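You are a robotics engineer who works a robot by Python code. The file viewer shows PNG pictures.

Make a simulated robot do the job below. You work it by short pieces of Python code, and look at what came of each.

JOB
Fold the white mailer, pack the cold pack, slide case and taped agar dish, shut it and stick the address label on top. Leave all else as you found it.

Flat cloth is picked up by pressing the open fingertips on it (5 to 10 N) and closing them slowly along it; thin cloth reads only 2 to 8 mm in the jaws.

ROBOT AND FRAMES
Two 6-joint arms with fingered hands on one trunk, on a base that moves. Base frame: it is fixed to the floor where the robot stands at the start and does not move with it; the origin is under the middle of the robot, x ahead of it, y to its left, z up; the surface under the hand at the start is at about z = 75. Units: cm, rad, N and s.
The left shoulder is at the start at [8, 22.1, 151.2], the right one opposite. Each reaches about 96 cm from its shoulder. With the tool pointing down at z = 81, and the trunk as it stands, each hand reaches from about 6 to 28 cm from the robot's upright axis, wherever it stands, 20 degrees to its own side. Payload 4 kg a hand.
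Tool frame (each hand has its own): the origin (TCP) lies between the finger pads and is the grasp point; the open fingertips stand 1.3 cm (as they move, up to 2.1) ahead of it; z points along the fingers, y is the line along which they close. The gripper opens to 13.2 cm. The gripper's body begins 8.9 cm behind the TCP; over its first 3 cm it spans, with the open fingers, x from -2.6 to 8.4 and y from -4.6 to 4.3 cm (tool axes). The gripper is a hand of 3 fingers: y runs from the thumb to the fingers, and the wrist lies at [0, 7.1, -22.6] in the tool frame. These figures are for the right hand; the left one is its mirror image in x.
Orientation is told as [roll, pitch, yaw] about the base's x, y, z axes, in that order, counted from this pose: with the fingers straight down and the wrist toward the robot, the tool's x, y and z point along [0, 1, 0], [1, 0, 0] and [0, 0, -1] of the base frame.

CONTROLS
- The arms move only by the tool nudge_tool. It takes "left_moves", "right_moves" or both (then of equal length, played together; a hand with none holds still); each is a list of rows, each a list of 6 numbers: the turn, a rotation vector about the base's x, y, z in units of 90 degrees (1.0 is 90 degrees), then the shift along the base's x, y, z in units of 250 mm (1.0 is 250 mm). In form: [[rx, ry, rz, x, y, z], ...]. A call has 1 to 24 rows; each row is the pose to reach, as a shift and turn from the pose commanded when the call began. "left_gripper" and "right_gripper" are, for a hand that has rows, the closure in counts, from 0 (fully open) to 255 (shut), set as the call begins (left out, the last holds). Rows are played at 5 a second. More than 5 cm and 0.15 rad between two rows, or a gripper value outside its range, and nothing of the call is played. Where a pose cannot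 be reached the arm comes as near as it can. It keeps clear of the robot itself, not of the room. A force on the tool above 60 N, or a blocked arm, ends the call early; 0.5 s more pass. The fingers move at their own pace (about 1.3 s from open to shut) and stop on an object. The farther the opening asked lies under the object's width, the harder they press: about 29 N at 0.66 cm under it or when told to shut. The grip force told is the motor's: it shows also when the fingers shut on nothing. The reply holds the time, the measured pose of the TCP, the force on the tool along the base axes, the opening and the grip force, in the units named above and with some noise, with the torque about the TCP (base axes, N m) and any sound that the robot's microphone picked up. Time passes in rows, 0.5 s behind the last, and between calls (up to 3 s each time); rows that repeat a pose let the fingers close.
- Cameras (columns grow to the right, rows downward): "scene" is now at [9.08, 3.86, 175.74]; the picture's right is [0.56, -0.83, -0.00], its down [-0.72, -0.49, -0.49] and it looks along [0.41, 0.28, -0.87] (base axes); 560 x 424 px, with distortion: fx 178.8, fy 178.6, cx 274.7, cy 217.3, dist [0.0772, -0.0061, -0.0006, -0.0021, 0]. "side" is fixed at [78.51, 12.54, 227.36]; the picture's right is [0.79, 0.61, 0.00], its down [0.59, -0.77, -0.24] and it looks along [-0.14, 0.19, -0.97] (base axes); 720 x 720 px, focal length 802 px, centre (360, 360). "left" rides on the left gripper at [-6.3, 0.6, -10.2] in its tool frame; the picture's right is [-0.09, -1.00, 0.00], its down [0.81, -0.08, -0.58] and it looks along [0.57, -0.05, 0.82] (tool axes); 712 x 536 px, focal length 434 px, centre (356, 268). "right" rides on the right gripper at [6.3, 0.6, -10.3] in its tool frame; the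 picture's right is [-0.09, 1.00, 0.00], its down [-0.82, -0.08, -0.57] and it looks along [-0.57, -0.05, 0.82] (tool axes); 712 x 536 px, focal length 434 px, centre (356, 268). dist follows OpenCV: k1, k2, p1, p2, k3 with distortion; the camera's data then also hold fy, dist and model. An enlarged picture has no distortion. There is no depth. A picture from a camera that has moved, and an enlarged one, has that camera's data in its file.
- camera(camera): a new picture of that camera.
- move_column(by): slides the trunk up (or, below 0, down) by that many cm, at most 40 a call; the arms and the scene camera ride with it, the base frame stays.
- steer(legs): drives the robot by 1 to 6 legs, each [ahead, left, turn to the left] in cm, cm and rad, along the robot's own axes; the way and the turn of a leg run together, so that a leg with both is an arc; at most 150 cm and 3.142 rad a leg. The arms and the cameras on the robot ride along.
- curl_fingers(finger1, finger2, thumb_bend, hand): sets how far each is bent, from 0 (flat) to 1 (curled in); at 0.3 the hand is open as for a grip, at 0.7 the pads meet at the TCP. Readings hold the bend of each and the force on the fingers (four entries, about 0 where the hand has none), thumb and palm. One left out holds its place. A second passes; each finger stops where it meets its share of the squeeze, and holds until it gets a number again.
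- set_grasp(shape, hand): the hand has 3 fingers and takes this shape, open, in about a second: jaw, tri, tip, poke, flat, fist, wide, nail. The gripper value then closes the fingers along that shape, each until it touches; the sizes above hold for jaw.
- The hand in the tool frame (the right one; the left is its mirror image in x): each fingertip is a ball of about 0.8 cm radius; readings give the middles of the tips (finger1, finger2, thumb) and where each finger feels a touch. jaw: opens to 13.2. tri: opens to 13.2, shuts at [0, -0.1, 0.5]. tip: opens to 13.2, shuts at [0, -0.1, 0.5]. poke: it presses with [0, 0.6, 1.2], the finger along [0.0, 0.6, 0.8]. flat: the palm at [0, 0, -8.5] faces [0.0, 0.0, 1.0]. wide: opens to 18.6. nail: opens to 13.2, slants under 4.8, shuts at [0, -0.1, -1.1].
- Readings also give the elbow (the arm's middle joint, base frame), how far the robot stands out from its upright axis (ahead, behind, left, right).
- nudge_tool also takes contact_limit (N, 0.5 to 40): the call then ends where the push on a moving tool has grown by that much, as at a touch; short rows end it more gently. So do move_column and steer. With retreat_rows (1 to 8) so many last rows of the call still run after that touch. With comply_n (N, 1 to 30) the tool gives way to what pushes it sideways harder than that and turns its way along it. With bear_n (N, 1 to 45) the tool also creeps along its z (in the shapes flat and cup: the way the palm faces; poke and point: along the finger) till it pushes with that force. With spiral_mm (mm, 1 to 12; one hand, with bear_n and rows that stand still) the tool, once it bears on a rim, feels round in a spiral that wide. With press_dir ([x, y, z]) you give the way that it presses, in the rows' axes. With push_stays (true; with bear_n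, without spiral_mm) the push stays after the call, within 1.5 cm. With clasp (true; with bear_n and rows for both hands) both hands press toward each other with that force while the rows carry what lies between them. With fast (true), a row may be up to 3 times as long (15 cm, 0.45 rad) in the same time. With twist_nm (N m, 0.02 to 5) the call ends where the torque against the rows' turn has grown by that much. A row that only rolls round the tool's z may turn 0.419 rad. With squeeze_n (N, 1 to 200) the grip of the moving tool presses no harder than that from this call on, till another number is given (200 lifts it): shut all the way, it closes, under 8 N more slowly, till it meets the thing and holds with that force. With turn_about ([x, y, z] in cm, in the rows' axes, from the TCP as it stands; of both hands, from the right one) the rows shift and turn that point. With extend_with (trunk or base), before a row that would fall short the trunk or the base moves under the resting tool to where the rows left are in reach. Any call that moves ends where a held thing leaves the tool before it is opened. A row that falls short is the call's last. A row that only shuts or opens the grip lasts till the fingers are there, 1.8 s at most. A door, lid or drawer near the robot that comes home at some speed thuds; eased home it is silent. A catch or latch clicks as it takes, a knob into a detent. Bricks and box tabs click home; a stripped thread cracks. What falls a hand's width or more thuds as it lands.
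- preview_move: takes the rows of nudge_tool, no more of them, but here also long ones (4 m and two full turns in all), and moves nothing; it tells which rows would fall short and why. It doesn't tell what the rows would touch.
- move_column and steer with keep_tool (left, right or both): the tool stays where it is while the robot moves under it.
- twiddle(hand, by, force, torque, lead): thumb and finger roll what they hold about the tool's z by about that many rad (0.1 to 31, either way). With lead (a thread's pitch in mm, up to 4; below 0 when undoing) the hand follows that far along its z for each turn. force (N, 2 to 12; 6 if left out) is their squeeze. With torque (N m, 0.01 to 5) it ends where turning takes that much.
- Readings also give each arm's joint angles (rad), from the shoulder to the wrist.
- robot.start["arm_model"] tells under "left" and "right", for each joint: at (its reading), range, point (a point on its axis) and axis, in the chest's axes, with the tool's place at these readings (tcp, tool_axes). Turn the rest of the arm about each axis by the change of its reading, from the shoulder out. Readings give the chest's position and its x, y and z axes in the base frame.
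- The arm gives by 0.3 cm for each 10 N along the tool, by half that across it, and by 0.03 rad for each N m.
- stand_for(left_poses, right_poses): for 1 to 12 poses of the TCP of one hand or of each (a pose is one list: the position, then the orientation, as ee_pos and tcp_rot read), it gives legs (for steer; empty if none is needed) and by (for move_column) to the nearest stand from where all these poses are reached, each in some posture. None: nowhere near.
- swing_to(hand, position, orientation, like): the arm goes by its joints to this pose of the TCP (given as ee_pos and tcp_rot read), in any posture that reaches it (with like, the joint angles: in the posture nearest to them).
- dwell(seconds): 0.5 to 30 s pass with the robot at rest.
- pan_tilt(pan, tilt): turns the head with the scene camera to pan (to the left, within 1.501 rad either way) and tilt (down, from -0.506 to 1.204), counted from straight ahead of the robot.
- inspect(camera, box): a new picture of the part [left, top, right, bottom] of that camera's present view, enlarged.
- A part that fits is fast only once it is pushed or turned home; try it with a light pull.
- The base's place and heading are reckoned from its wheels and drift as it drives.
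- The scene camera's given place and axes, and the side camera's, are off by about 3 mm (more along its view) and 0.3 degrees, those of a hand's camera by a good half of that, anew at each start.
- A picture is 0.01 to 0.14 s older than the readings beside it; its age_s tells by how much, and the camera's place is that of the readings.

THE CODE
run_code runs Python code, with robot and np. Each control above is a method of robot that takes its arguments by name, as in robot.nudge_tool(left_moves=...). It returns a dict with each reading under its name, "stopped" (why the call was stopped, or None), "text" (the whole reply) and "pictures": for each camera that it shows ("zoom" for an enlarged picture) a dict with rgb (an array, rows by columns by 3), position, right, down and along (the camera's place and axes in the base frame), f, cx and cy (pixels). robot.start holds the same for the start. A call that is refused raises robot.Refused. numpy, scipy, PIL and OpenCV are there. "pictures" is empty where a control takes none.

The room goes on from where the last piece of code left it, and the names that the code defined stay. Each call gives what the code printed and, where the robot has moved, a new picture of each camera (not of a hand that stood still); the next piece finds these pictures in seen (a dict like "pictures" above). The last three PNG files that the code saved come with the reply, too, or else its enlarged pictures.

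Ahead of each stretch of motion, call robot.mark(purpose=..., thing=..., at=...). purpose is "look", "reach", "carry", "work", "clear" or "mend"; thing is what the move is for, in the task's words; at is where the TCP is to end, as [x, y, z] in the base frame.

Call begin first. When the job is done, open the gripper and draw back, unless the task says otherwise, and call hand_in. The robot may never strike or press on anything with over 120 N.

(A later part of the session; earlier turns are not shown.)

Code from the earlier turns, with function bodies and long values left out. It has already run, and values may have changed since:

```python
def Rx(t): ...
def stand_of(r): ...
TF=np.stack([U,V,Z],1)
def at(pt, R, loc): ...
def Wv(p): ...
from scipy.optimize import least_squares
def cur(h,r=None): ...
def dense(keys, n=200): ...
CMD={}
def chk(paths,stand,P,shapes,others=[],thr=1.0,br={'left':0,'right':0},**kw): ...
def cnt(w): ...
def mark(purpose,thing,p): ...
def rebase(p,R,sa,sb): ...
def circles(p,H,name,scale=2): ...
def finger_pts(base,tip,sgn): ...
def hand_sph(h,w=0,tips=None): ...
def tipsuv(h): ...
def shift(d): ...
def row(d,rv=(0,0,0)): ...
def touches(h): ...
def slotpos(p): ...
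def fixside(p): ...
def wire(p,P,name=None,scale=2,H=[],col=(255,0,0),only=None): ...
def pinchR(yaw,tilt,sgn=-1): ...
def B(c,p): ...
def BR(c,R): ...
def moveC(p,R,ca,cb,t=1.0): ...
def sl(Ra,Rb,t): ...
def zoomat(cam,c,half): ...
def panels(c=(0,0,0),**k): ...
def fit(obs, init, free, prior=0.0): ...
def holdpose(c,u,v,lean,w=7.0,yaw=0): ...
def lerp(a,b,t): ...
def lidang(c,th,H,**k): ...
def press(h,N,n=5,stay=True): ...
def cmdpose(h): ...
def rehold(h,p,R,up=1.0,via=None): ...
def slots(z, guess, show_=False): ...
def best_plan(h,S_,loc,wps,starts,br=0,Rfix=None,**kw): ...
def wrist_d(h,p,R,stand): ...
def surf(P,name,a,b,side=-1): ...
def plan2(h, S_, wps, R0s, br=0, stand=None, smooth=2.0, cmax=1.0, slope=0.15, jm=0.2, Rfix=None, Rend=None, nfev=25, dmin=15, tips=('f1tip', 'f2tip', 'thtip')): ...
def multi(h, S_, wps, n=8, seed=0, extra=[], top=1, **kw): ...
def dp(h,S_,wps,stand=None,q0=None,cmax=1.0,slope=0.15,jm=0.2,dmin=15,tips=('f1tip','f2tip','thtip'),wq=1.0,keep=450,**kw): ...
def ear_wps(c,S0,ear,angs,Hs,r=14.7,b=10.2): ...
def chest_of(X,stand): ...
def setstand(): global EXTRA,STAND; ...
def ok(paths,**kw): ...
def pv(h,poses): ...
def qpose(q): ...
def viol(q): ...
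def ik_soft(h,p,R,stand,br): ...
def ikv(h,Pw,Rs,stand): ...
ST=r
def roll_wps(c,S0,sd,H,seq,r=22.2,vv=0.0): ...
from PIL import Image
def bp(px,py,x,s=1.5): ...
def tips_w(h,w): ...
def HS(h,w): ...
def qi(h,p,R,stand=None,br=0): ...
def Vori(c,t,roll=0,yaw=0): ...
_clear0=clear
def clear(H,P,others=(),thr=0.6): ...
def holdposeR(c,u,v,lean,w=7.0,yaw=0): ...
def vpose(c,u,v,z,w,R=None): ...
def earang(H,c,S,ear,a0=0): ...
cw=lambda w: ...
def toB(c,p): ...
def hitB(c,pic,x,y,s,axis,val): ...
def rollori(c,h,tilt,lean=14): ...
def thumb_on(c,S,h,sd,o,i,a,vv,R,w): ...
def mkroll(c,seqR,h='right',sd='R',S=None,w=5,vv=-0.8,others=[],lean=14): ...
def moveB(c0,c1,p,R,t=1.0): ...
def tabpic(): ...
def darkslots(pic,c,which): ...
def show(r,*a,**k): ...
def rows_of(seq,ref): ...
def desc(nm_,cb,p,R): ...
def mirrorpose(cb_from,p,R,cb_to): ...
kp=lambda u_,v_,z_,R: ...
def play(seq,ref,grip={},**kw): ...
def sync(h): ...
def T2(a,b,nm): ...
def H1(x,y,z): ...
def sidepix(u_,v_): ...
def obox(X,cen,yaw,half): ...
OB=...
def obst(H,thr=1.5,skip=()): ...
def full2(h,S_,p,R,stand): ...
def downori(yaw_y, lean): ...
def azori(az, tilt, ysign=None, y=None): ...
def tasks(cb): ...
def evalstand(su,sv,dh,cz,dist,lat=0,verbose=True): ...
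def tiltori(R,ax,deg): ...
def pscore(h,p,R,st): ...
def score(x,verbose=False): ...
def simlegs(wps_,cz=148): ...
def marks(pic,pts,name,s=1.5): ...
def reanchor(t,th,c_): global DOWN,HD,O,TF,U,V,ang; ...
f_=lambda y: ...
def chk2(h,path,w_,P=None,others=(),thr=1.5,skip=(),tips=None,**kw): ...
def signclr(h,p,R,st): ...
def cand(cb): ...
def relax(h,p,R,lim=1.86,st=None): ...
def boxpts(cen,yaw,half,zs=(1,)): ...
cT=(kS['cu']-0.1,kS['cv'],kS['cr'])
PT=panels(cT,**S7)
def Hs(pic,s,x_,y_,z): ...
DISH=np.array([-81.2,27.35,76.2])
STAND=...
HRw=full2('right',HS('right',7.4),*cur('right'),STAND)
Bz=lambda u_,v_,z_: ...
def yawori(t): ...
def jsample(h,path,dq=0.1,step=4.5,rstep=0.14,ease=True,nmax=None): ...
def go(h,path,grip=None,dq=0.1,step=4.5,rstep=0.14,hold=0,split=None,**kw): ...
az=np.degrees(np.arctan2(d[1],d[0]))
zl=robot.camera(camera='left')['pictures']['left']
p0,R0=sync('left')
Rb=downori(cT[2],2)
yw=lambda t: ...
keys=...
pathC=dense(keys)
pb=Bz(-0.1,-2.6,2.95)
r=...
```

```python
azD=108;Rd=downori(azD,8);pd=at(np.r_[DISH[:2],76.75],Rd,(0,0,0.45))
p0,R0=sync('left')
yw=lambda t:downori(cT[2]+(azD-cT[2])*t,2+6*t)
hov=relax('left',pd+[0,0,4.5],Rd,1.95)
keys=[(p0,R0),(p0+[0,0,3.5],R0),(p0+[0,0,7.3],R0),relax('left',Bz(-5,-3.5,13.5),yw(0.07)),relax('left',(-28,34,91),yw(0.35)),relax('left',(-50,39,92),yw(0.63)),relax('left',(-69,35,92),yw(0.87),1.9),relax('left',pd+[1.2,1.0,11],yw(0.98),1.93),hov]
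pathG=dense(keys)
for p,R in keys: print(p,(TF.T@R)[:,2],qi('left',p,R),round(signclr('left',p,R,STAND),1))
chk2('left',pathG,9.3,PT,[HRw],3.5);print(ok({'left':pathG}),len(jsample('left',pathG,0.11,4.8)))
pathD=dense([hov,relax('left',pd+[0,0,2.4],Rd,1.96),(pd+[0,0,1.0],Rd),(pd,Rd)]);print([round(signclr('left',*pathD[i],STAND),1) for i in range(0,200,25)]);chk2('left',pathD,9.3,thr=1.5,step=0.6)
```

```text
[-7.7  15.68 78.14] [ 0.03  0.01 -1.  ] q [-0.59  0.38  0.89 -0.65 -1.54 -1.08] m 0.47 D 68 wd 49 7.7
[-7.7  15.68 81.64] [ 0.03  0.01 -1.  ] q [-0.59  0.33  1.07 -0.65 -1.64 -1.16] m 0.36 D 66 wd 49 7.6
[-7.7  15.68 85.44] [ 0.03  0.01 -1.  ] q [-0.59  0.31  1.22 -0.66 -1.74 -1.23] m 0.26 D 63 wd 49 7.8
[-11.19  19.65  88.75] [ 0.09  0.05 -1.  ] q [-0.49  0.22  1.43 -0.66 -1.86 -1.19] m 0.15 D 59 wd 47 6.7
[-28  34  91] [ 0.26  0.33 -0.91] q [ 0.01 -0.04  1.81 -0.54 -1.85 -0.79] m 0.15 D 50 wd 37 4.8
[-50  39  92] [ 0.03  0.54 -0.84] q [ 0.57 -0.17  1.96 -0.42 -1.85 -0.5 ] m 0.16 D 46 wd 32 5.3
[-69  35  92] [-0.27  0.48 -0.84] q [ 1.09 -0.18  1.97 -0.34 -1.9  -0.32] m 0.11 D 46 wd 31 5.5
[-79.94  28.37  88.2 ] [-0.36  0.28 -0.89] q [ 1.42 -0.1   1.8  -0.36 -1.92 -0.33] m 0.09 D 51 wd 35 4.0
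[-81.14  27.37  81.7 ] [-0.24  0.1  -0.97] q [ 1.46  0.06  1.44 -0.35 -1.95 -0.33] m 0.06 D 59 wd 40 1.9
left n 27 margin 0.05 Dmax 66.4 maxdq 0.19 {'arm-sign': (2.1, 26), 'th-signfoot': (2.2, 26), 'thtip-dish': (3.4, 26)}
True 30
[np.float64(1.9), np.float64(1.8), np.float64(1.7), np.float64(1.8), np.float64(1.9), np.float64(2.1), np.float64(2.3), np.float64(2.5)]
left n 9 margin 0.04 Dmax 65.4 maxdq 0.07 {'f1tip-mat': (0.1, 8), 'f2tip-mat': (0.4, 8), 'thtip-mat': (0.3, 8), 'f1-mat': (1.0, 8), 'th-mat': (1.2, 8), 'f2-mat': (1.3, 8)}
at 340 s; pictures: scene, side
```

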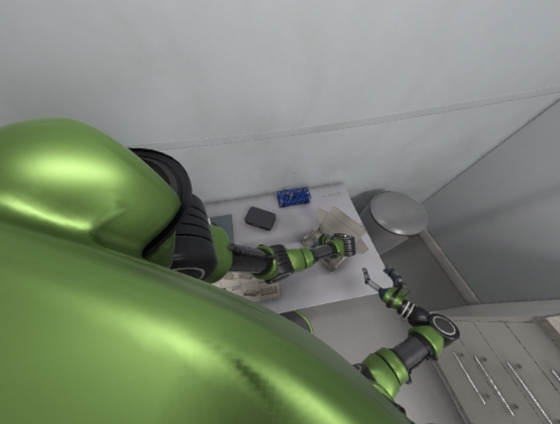

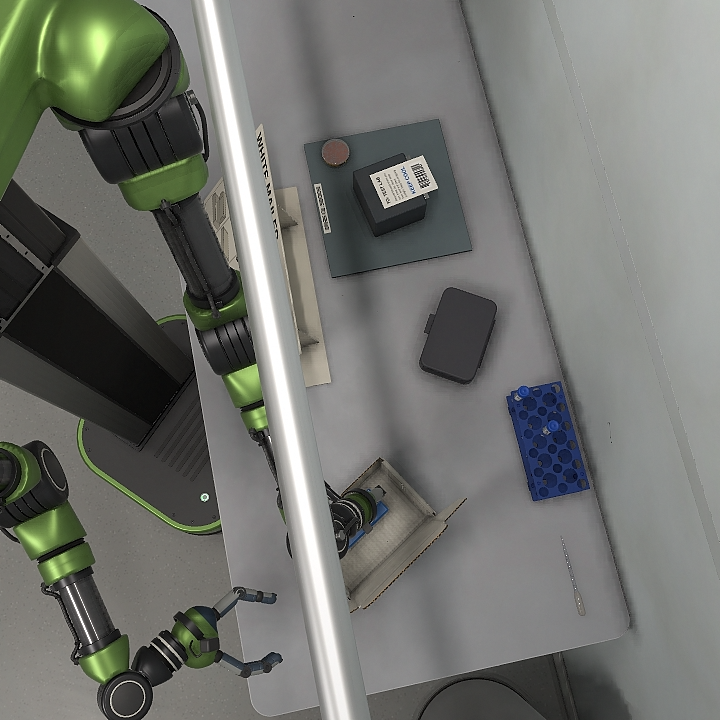

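```python
mark('clear','slide case',p0+[0,0,7.3])
r=robot.nudge_tool(left_moves=[row((0,0,0.15))]*2,left_gripper=cw(9.4),squeeze_n=200);show(r)
r=robot.move_column(by=3.2);show(r);CMD.clear();STAND=stand_of(ST)
p0,R0=sync('left');HRw=full2('right',HS('right',7.4),*cur('right'),STAND)
hov=relax('left',pd+[0,0,4.5],Rd,1.95)
keys=[(p0,R0),(p0+[0,0,4.0],R0),relax('left',Bz(-5,-3.5,13.5),yw(0.07)),relax('left',(-28,34,90.5),yw(0.35)),relax('left',(-50,39,91.5),yw(0.63)),relax('left',(-69,35,91.5),yw(0.87),1.9),relax('left',pd+[1.2,1.0,11],yw(0.98),1.93),hov]
pathG=dense(keys)
w=chk2('left',pathG,9.3,PT,[HRw],4.5);g=ok({'left':pathG});print(g,len(jsample('left',pathG,0.11,4.8)),qi('left',pd,Rd),signclr('left',pd,Rd,STAND))
if g and r['left_grip_width']>9:
    mark('reach','taped agar dish',hov[0])
    r=go('left',pathG,dq=0.11,step=4.8)
    zl=robot.camera(camera='left')['pictures']['left'];zl2=dict(zl);zl2['rgb']=np.clip(zl['rgb']*1.5,0,255)
    marks(zl2,[DISH+np.array([2.85*np.cos(t),2.85*np.sin(t),0.9]) for t in np.arange(8)*np.pi/4],'a.png',2)
    zs_=zoomat('scene',(-6,17,80),17);wire(zs_,PT,'b.png',2,only=['base','oL','oR','front','back'])
```

```text
t 341.1 stopped: None | base [23.91, 12.22, 0.075] chest [24.1, 12.4, 147.76]
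  left uvz [-7.69 15.7  78.16] z [ 0.03  0.02 -1.  ] y [ 0.53 -0.85  0.  ] F [ 0.24 -0.59 -0.9 ] w 9.47 g 0.1 ff [0.1, 0.0, 0.1, 0.0, 0.0, 0.0]
  right uvz [ 6.93 -1.17 92.96] z [ 0.12  0.9  -0.41] y [ 0.99 -0.13 -0.  ] F [-0.25  0.45  0.1 ] w 7.46 g 0.1 ff [0.0, 0.0, 0.0, 0.0, 0.0, 0.1]
  >> left joints allow a turn about the tool's z of: [1.571, -4.363]
t 342.2 stopped: None | base [23.91, 12.22, 0.075] chest [24.18, 12.32, 150.84]
  left uvz [-7.74 15.85 81.44] z [ 0.03  0.02 -1.  ] y [ 0.53 -0.85  0.  ] F [ 0.17 -0.51  0.2 ] w 9.47 g 0.0 ff [0.0, 0.1, 0.0, 0.1, 0.0, 0.2]
  right uvz [ 7.13 -1.22 96.  ] z [ 0.12  0.9  -0.41] y [ 0.99 -0.13 -0.  ] F [-0.8  -0.29  0.2 ] w 7.46 g 0.0 ff [0.1, 0.0, 0.0, 0.0, 0.0, 0.0]
left n 26 margin 0.05 Dmax 66.1 maxdq 0.23 {'th-signfoot': (3.1, 25), 'thtip-signfoot': (4.1, 25), 'f1tip-dish': (4.3, 25), 'thtip-dish': (4.1, 25)}
True 29 q [ 1.46  0.29  0.89 -0.34 -1.81 -0.28] m 0.20 D 68 wd 45 5.3918474459804715
rows 29
t 343.8 stopped: None | base [23.91, 12.22, 0.075] chest [24.05, 12.33, 150.94]
  left uvz [-13.9   22.16  89.4 ] z [ 0.06  0.06 -1.  ] y [ 0.78 -0.63  0.01] F [ 0.22 -0.73 -0.9 ] w 9.47 g 0.1 ff [0.0, 0.0, 0.0, 0.0, 0.0, 0.0]
  right uvz [ 7.07 -1.22 96.05] z [ 0.12  0.9  -0.41] y [ 0.99 -0.13 -0.  ] F [-0.72 -0.08 -0.6 ] w 7.46 g 0.0 ff [0.1, 0.0, 0.0, 0.0, 0.0, 0.0]
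  >> left joints allow a turn about the tool's z of: [1.745, -0.349]
t 349.7 stopped: None | base [23.91, 12.22, 0.075] chest [23.98, 12.64, 150.84]
  left uvz [-81.35  27.34  81.73] z [-0.16 -0.01 -0.99] y [-0.31  0.95  0.04] F [0.18 0.41 0.7 ] w 9.48 g 0.2 ff [0.1, 0.0, 0.0, 0.1, 0.1, 0.0]
  right uvz [ 7.07 -1.07 96.07] z [ 0.12  0.9  -0.41] y [ 0.99 -0.13 -0.  ] F [-0.28  0.02 -0.4 ] w 7.46 g 0.1 ff [0.0, 0.0, 0.1, 0.0, 0.0, 0.0]
  >> left joints allow a turn about the tool's z of: [2.618, -3.491]
[-78.35  27.35  77.1 ] 805 157
[-79.18  29.37  77.1 ] 665 152
[-81.2  30.2  77.1] 575 244
[-83.22  29.37  77.1 ] 587 356
[-84.05  27.35  77.1 ] 671 427
[-83.22  25.33  77.1 ] 782 432
[-81.2  24.5  77.1] 872 368
[-79.18  25.33  77.1 ] 890 255
at 350 s; pictures: scene, right, left, side, a.png, b.png
```

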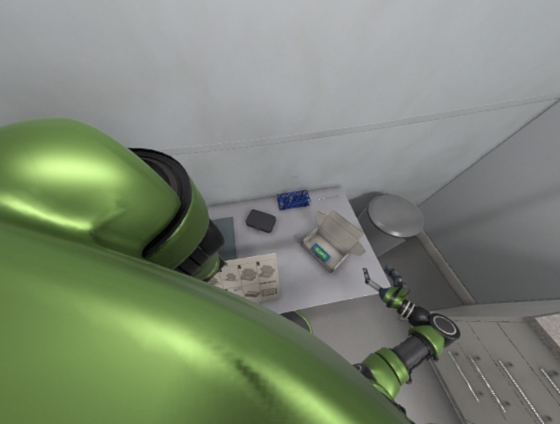

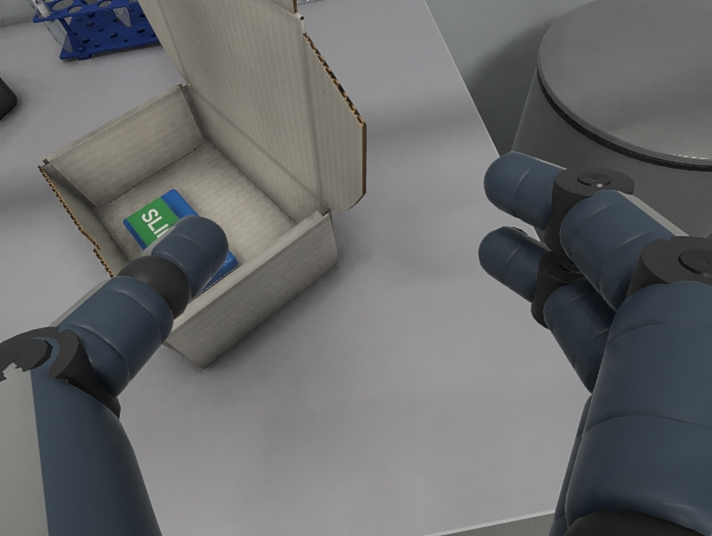

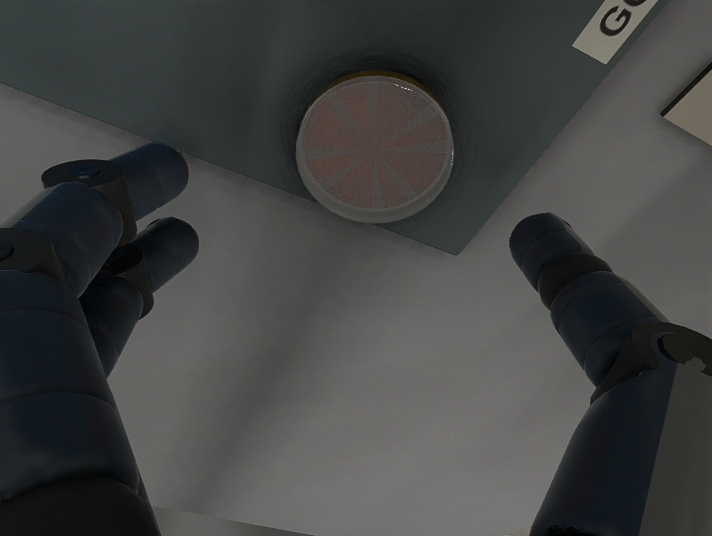

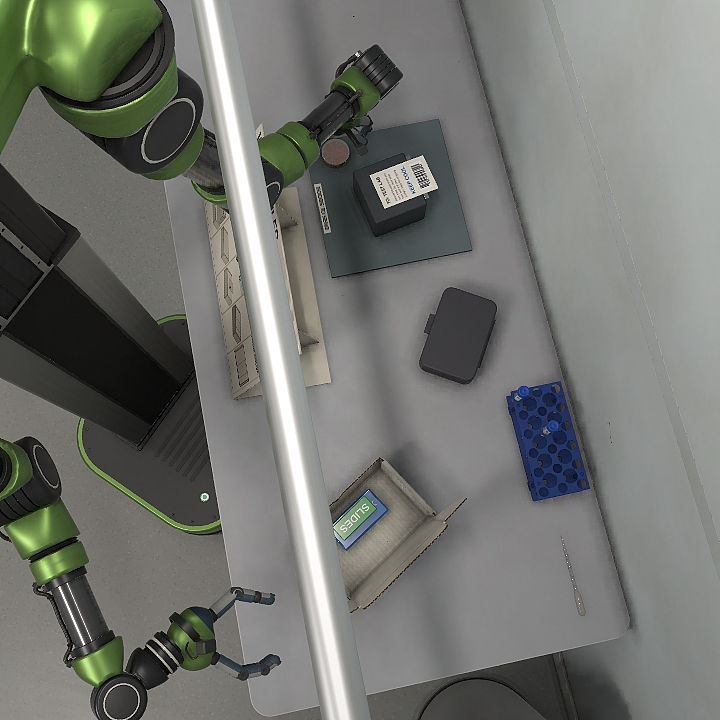

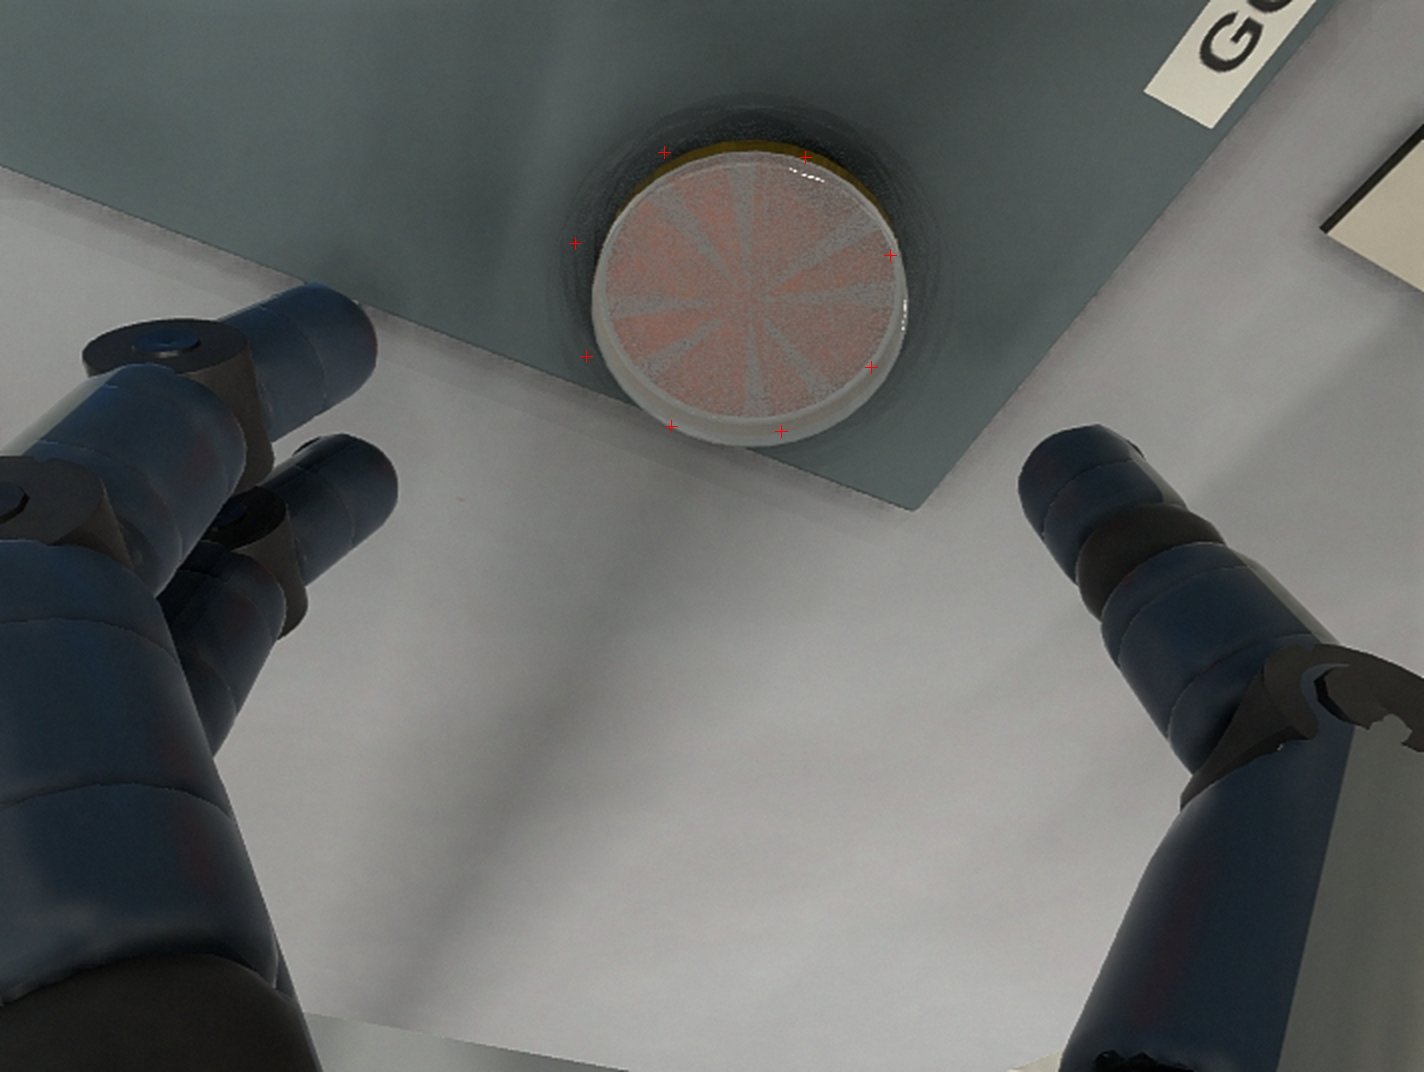

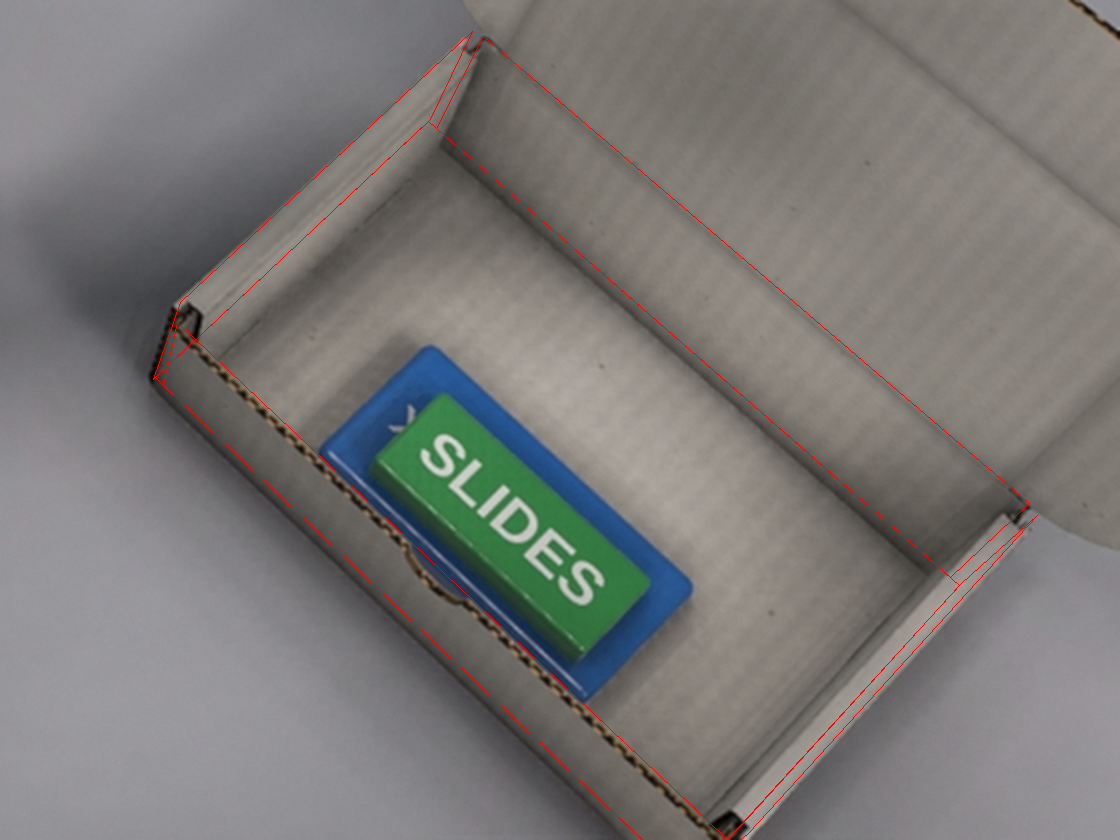

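```python
e=[Hs(zl,2,*q,77.1)[:2] for q in ((593,300),(632,198),(750,151),(865,193),(908,310),(862,400),(745,446),(635,400))]
o3=least_squares(lambda x:[np.hypot(*(p-x[:2]))-x[2] for p in e],[-81,27,2.8]);print('dish',o3.x,o3.fun)
DISH=np.r_[o3.x[:2],76.3]
Rd=downori(azD,7);pd=at(np.r_[DISH[:2],76.86],Rd,(0,0,0.45));print(pd)
pathD=dense([sync('left'),(pd+[0,0,2.2],Rd),(pd,Rd)]);chk2('left',pathD,9.4,thr=1.2,step=0.6)
mark('reach','taped agar dish',pd)
r=go('left',pathD,dq=0.05,step=1.0);touches('left');print(tipsuv('left'))
if max(r['left_finger forces'])<4:
    r=robot.nudge_tool(left_moves=[row((0,0,0))]*3,left_gripper=255,squeeze_n=9);show(r);touches('left');print(tipsuv('left'))
zl=robot.camera(camera='left')['pictures']['left'];Image.fromarray(np.clip(zl['rgb']*1.5,0,255).astype(np.uint8)).resize((1068,804),Image.LANCZOS).save('a.png')
```

```text
dish [-81.21  26.99   2.82] [-0.06  0.01  0.02  0.03 -0.04 -0.04  0.07  0.01]
[-81.16  27.01  77.31]
left n 9 margin 0.07 Dmax 67.8 maxdq 0.04 {'f1tip-mat': (0.2, 8), 'f2tip-mat': (0.5, 8), 'thtip-mat': (0.4, 8), 'f1-mat': (1.1, 8)}
rows 7
t 351.5 stopped: None | base [23.91, 12.22, 0.075] chest [23.98, 12.62, 150.84]
  left uvz [-81.11  26.97  77.26] z [-0.12 -0.03 -0.99] y [-0.31  0.95  0.  ] F [-0.38 -0.32  2.5 ] w 9.47 g 0.0 ff [2.4, 0.1, 0.0, 0.0, 0.0, 0.1]
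  right uvz [ 7.08 -1.09 96.08] z [ 0.12  0.9  -0.41] y [ 0.99 -0.13 -0.  ] F [-0.33 -0.54  0.  ] w 7.46 g 0.1 ff [0.0, 0.0, 0.0, 0.1, 0.0, 0.0]
  >> left joints allow a turn about the tool's z of: [2.618, -3.491]
   touch left [-1.55  5.75  1.31] rel [-0.32  0.28  0.78] 0.89 at [-81.58  32.87  75.79]
[[-81.7   32.53  76.6 ]
 [-83.99  31.84  76.78]
 [-79.49  21.68  76.8 ]]
t 354.3 stopped: None | base [23.91, 12.22, 0.075] chest [23.98, 12.61, 150.84]
  left uvz [-81.1   26.98  77.27] z [-0.12 -0.03 -0.99] y [-0.31  0.95  0.01] F [-0.04  1.28  2.8 ] w 5.39 g 0.0 ff [3.4, 0.7, 0.0, 0.0, 0.7, 0.0]
  right uvz [ 7.08 -1.09 96.07] z [ 0.12  0.9  -0.41] y [ 0.99 -0.13 -0.  ] F [-0.01 -0.14  0.5 ] w 7.46 g 0.0 ff [0.1, 0.0, 0.0, 0.0, 0.1, 0.0]
  >> left joints allow a turn about the tool's z of: [2.618, -3.491]
   touch left [-1.65  3.91  1.41] rel [-0.45  0.11  0.94] 1.05 at [-80.93  31.17  75.7 ]
   touch left [0.88 2.99 0.46] rel [-0.28 -0.64 -0.15] 0.71 at [-82.92  29.54  76.95]
   touch left [ 0.16 -2.58  0.52] rel [0.15 0.81 0.16] 0.84 at [-80.52  24.46  76.75]
[[-81.21  30.95  76.69]
 [-83.4   30.06  76.84]
 [-80.11  23.74  76.88]]
at 354 s; pictures: scene, left, side, a.png
```

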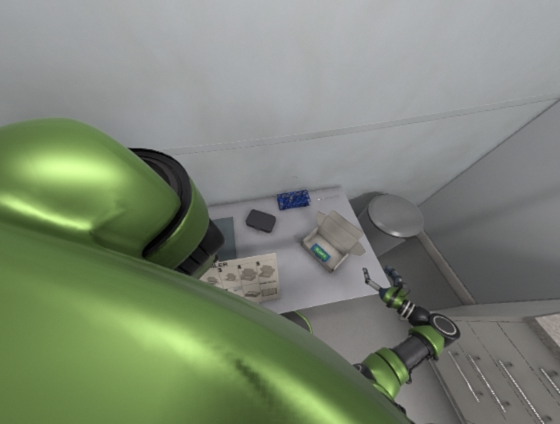

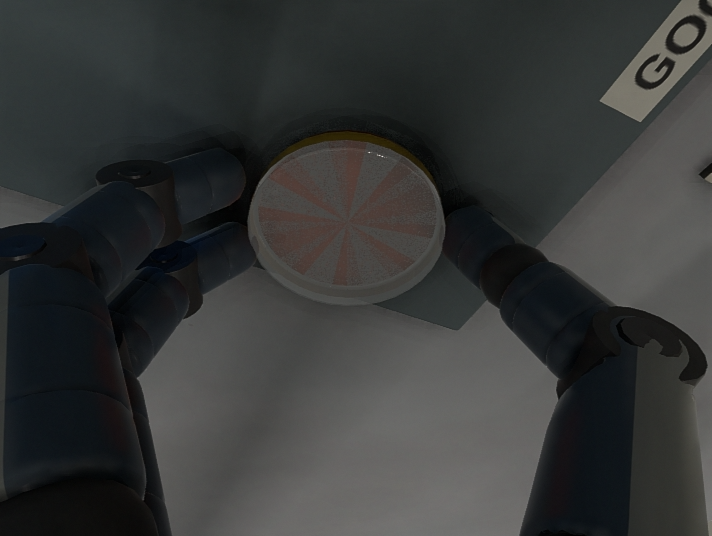

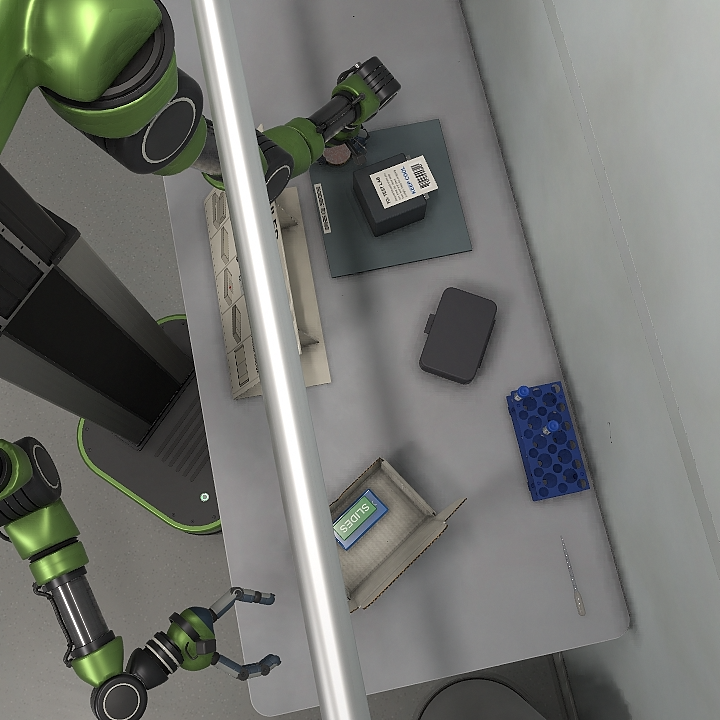

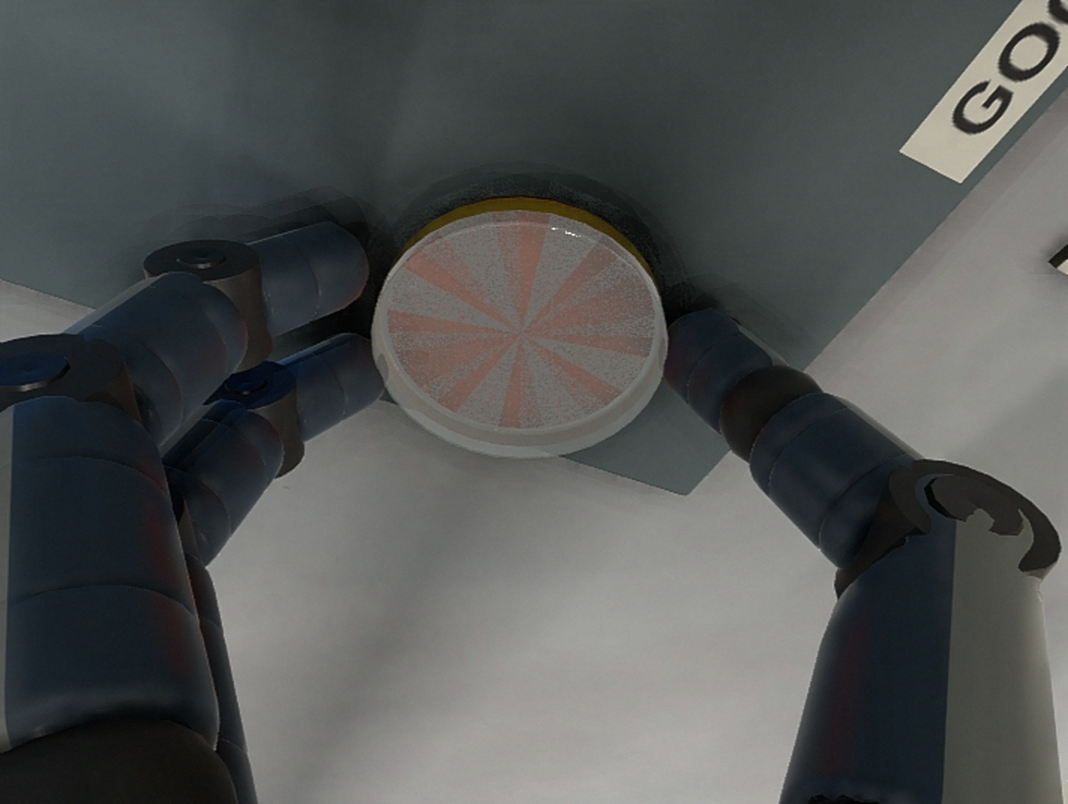

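```python
r=robot.nudge_tool(left_moves=[row((0,0,0.15))]*5,left_gripper=255,squeeze_n=9);show(r);touches('left');print(tipsuv('left'))
```

```text
t 355.5 stopped: None | base [23.91, 12.22, 0.075] chest [23.98, 12.65, 150.83]
  left uvz [-81.05  26.98  77.3 ] z [-0.12 -0.04 -0.99] y [-0.31  0.95  0.  ] F [-0.05  0.22 -0.8 ] w 5.07 g 9.1 ff [2.9, 5.6, 0.0, 0.1, 8.5, 0.1]
  right uvz [ 7.07 -1.07 96.08] z [ 0.12  0.9  -0.41] y [ 0.99 -0.13 -0.  ] F [-0.1  -0.35 -0.6 ] w 7.46 g 0.2 ff [0.0, 0.1, 0.1, 0.0, 0.0, 0.1]
  >> left joints allow a turn about the tool's z of: [2.618, -3.491]
   touch left [-0.98  2.86  0.52] rel [ 0.22 -0.59  0.  ] 0.63 at [-81.07  29.98  76.67]
   touch left [0.95 2.9  0.5 ] rel [-0.25 -0.71  0.04] 0.75 at [-82.9   29.42  76.93]
   touch left [ 0.12 -2.51  0.42] rel [0.14 0.65 0.01] 0.66 at [-80.43  24.54  76.89]
[[-81.05  30.61  76.65]
 [-83.35  30.02  77.  ]
 [-80.1   23.96  76.88]]
at 356 s; pictures: scene, left, side
```

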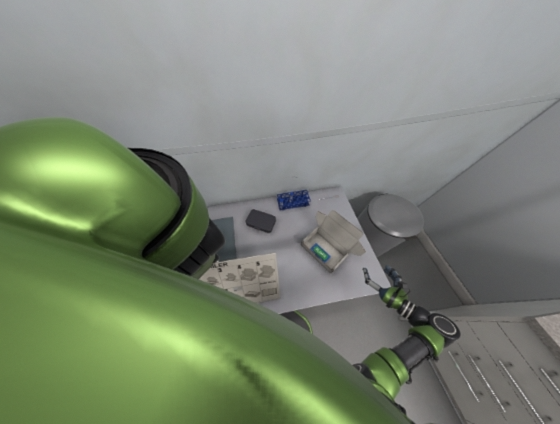

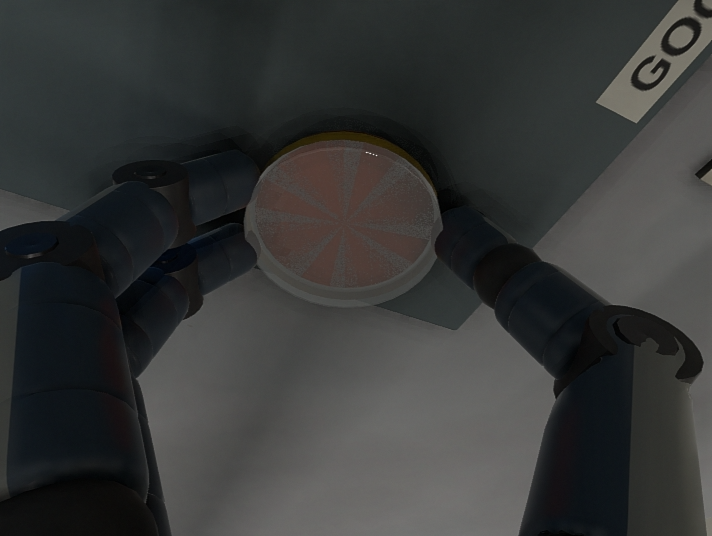

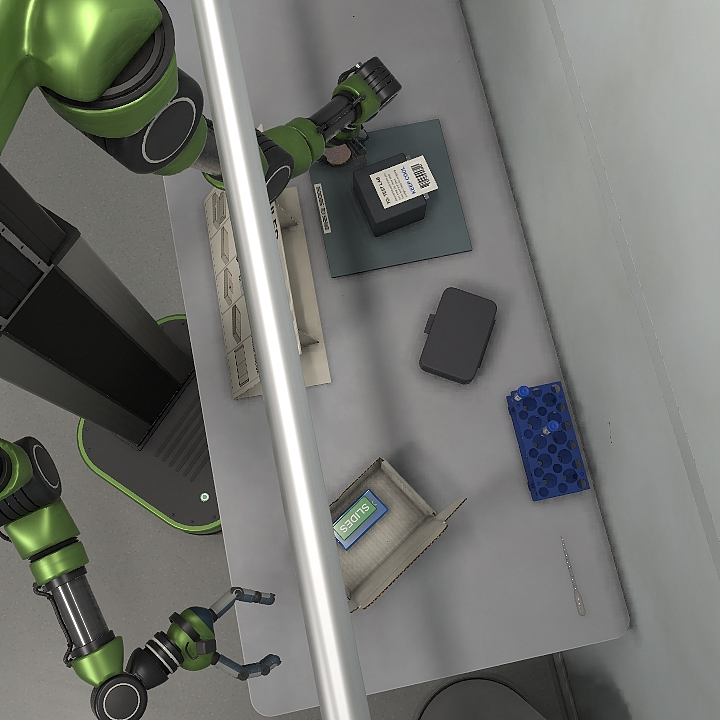

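```python
p0,R0=sync('left')
Rb=downori(cT[2]-12,7);pb=at(Bz(-1.3,3.2,1.1),Rb,(0,0,0.45));print(pb,toB(cT,pb))
yw=lambda t:downori(azD+(cT[2]-12-azD)*t,7)
keys=[(p0,R0),(p0+[0,0,2.5],R0),relax('left',p0+[0.6,0.5,8],R0,1.93),relax('left',(-72,34,91),yw(0.1),1.93),relax('left',(-50,41,90.5),yw(0.37),1.93),relax('left',(-28,35,90),yw(0.63),1.93),relax('left',Bz(-6,-1.8,13.0),yw(0.93),1.93),(Bz(-1.5,0.2,10.0),Rb)]
pathC=dense(keys)
for p,R in keys: print(p,(TF.T@R)[:,2],qi('left',p,R),round(signclr('left',p,R,STAND),1))
chk2('left',pathC,5.2,PT,[HRw],3.5);print(ok({'left':pathC}),len(jsample('left',pathC,0.11,4.8)))
pathE=dense([keys[-1],(Bz(-1.35,2.5,7.2),Rb),(pb+[0,0,3.4],Rb)]);chk2('left',pathE,5.2,PT,[HRw],3.5,step=0.7)
print(_clear0(full2('left',HS('left',7),pb,Rb,STAND),PT,[HRw],1.6))
```

```text
[-3.59 20.   76.8 ] [-1.31  3.15  1.55]
[-81.05  26.98  77.3 ] [-0.12 -0.04 -0.99] q [ 1.48  0.27  0.92 -0.33 -1.82 -0.3 ] m 0.19 D 68 wd 44 5.1
[-81.05  26.98  79.8 ] [-0.12 -0.04 -0.99] q [ 1.48  0.23  1.06 -0.34 -1.91 -0.33] m 0.10 D 66 wd 44 5.1
[-80.45  27.48  85.3 ] [-0.25  0.14 -0.96] q [ 1.46  0.03  1.5  -0.34 -1.93 -0.32] m 0.08 D 58 wd 39 5.0
[-72  34  91] [-0.26  0.35 -0.9 ] q [ 1.18 -0.08  1.78 -0.36 -1.92 -0.36] m 0.08 D 51 wd 35 6.8
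[-50.   41.   90.5] [-0.03  0.33 -0.94] q [ 0.57  0.01  1.66 -0.5  -1.93 -0.63] m 0.08 D 54 wd 39 6.3
[-28  35  90] [ 0.05  0.16 -0.99] q [ 0.01  0.13  1.5  -0.63 -1.93 -0.93] m 0.08 D 58 wd 43 6.7
[-10.27  21.4   88.25] [ 0.1   0.06 -0.99] q [-0.47  0.21  1.33 -0.71 -1.63 -1.28] m 0.38 D 61 wd 46 8.3
[-6.2  18.62 85.25] [ 0.11  0.04 -0.99] q [-0.55  0.28  1.16 -0.72 -1.45 -1.32] m 0.56 D 64 wd 47 9.1
left n 27 margin 0.06 Dmax 65.9 maxdq 0.30 {'th-signfoot': (3.1, 0), 'f1-mat': (3.3, 0), 'f1tip-mat': (2.5, 0), 'f2tip-mat': (2.7, 0), 'th-mat': (3.4, 0), 'thtip-mat': (2.6, 0), 'f1-dish': (2.1, 0), 'f1tip-dish': (1.2, 0), 'f2-dish': (2.3, 0), 'f2tip-dish': (1.5, 0), 'th-dish': (2.2, 0), 'thtip-dish': (1.3, 0)}
True 30
left n 10 margin 0.42 Dmax 69.8 maxdq 0.05 {}
{'f1-base': 0.9, 'f1tip-base': 0.0, 'f2-base': 1.2, 'f2tip-base': 0.3, 'th-base': 1.1, 'thtip-base': 0.2, 'palm-lid': 1.2, 'f1-table': 1.1, 'f1tip-table': 0.3, 'f2-table': 1.4, 'f2tip-table': 0.6, 'th-table': 1.3, 'thtip-table': 0.5}
at 356 s; pictures: scene, side
```

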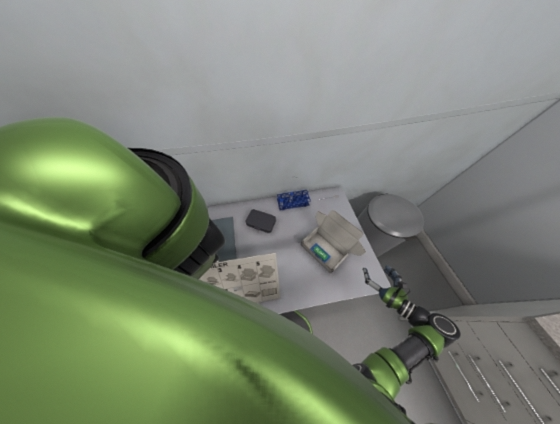

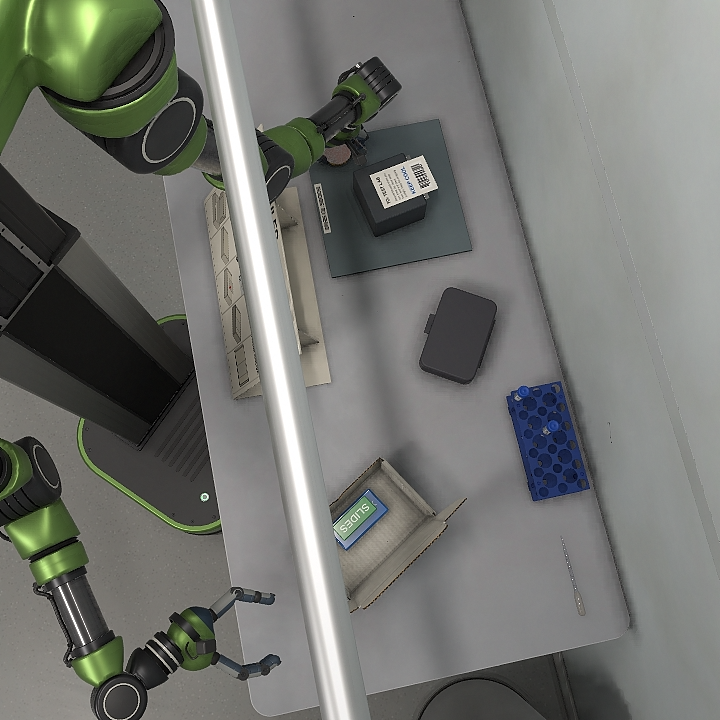

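```python
mark('carry','taped agar dish',pb)
r=go('left',pathC,dq=0.11,step=4.8)
if not r['stopped'] and r['left_grip_force']>5:
    r=go('left',pathE,dq=0.045,step=1.2);touches('left')
zl=robot.camera(camera='left')['pictures']['left'];zl2=dict(zl);zl2['rgb']=np.clip(zl['rgb']*1.5,0,255)
I=wire(zl2,PT,'a.png',1.5,only=['base','oL','oR','front','back','iL','iR'])
print(toB(cT,cur('left')[0]))
```

```text
rows 30
t 357.5 stopped: None | base [23.91, 12.22, 0.075] chest [23.97, 12.63, 150.84]
  left uvz [-80.02  27.66  85.9 ] z [-0.25  0.15 -0.96] y [-0.27  0.94  0.22] F [-0.24  0.59  0.  ] w 5.07 g 9.0 ff [2.9, 5.5, 0.0, 0.0, 8.5, 0.0]
  right uvz [ 7.08 -1.08 96.07] z [ 0.12  0.9  -0.41] y [ 0.99 -0.13 -0.  ] F [-0.11 -0.49  0.1 ] w 7.46 g 0.1 ff [0.0, 0.0, 0.0, 0.0, 0.0, 0.0]
  >> left joints allow a turn about the tool's z of: [2.443, -3.316]
t 363.6 stopped: None | base [23.91, 12.22, 0.075] chest [24.19, 12.32, 150.95]
  left uvz [-6.19 18.55 85.39] z [ 0.11  0.04 -0.99] y [ 0.34 -0.94 -0.  ] F [-0.72 -0.08 -0.1 ] w 5.07 g 9.1 ff [3.0, 5.6, 0.0, 0.1, 8.2, 0.1]
  right uvz [ 7.03 -1.2  96.11] z [ 0.12  0.9  -0.41] y [ 0.99 -0.13 -0.  ] F [-0.1  -0.35  0.4 ] w 7.46 g 0.1 ff [0.0, 0.0, 0.0, 0.0, 0.1, 0.0]
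  >> left joints allow a turn about the tool's z of: [1.396, -4.538]
rows 11
t 366.2 stopped: None | base [23.91, 12.22, 0.075] chest [24.23, 12.3, 150.95]
  left uvz [-3.61 20.1  80.31] z [ 0.11  0.04 -0.99] y [ 0.34 -0.94 -0.  ] F [-0.12 -0.63  0.6 ] w 5.07 g 9.2 ff [3.0, 5.5, 0.0, 0.0, 8.2, 0.0]
  right uvz [ 7.06 -1.2  96.1 ] z [ 0.12  0.9  -0.41] y [ 0.99 -0.13 -0.  ] F [0.45 0.25 0.1 ] w 7.46 g 0.0 ff [0.1, 0.0, 0.0, 0.1, 0.1, 0.1]
  >> left joints allow a turn about the tool's z of: [1.396, -0.524]
   touch left [-0.87  2.99  0.52] rel [ 0.33 -0.46  0.  ] 0.57 at [-3.37 17.01 79.68]
   touch left [1.02 2.99 0.52] rel [-0.18 -0.62  0.06] 0.65 at [-1.6  17.64 79.91]
   touch left [ 0.13 -2.47  0.39] rel [ 0.15  0.69 -0.02] 0.71 at [-4.27 22.49 79.94]
[-1.4   3.18  5.06]
at 366 s; pictures: scene, left, side, a.png
```

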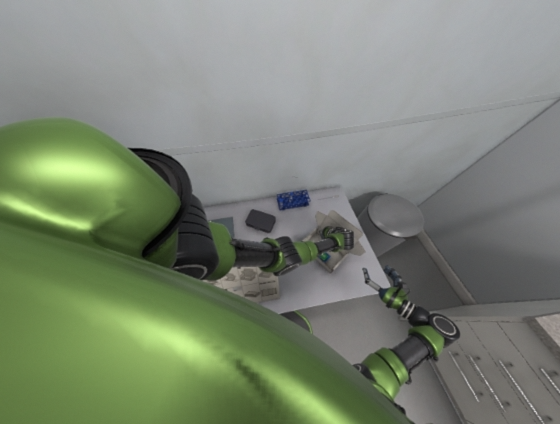

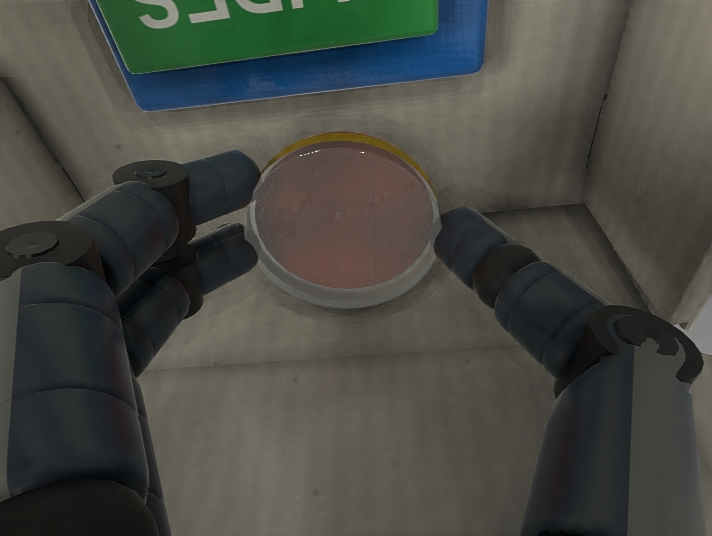

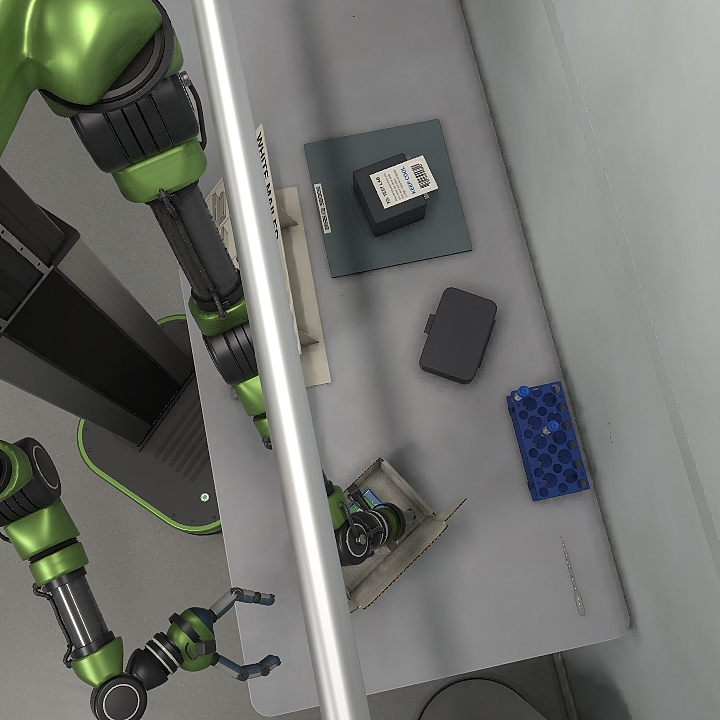

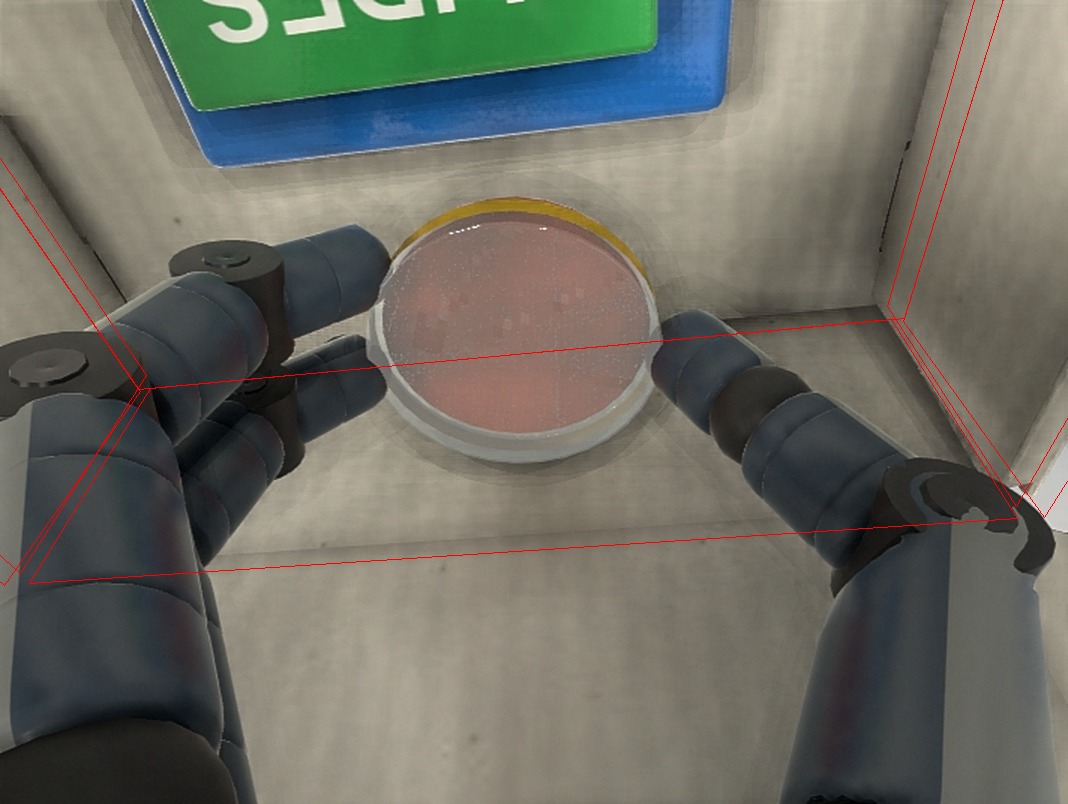

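```python
print('pack rear',[toB(cT,Hs(zl,1.5,*q,76.75)) for q in ((222,167),(718,108))],'back wall foot',[toB(cT,Hs(zl,1.5,*q,75.35)) for q in ((876,307),(735,320))])
zt=cur('left')[0][2]-0.2
e=[toB(cT,Hs(zl,1.5,*q,zt))[:2] for q in ((367,335),(400,260),(510,211),(620,250),(660,330),(620,425),(515,462),(410,420))]
o3=least_squares(lambda x:[np.hypot(*(p-x[:2]))-x[2] for p in e],[-1,3,2.8]);print('dish',o3.x)
```

```text
pack rear [array([4.67, 0.14, 1.5 ]), array([-5.24,  0.16,  1.5 ])] back wall foot [array([-9.96,  6.16,  0.1 ]), array([-6.35,  6.15,  0.1 ])]
dish [-1.05  3.05  2.78]
at 366 s; pictures: none, as the robot has not moved
```

```python
r=robot.move_column(by=-3.6,contact_limit=4);show(r);CMD.clear();STAND=stand_of(ST);touches('left');print([toB(cT,t) for t in tipsuv('left')])
```

```text
t 369.0 stopped: None | base [23.91, 12.22, 0.075] chest [24.11, 12.35, 147.57]
  left uvz [-3.52 20.06 76.88] z [ 0.11  0.04 -0.99] y [ 0.33 -0.94  0.  ] F [0.08 0.06 2.2 ] w 5.07 g 8.7 ff [6.2, 5.4, 0.0, 0.0, 8.7, 0.0]
  right uvz [ 6.94 -1.25 92.56] z [ 0.12  0.9  -0.41] y [ 0.99 -0.13 -0.  ] F [ 0.33 -0.24 -0.8 ] w 7.46 g 0.0 ff [0.1, 0.1, 0.1, 0.1, 0.0, 0.1]
   touch left [-1.14  3.16  0.82] rel [ 0.06 -0.28  0.27] 0.39 at [-3.45 16.73 75.93]
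   touch left [0.98 2.97 0.47] rel [-0.2  -0.49  0.  ] 0.53 at [-1.57 17.6  76.53]
   touch left [ 0.09 -2.52  0.36] rel [ 0.11  0.64 -0.05] 0.65 at [-4.24 22.48 76.53]
[array([1.8 , 1.41, 0.94]), array([2.32, 3.7 , 1.31]), array([-4.4 ,  3.93,  1.22])]
at 369 s; pictures: scene, right, left, side
```

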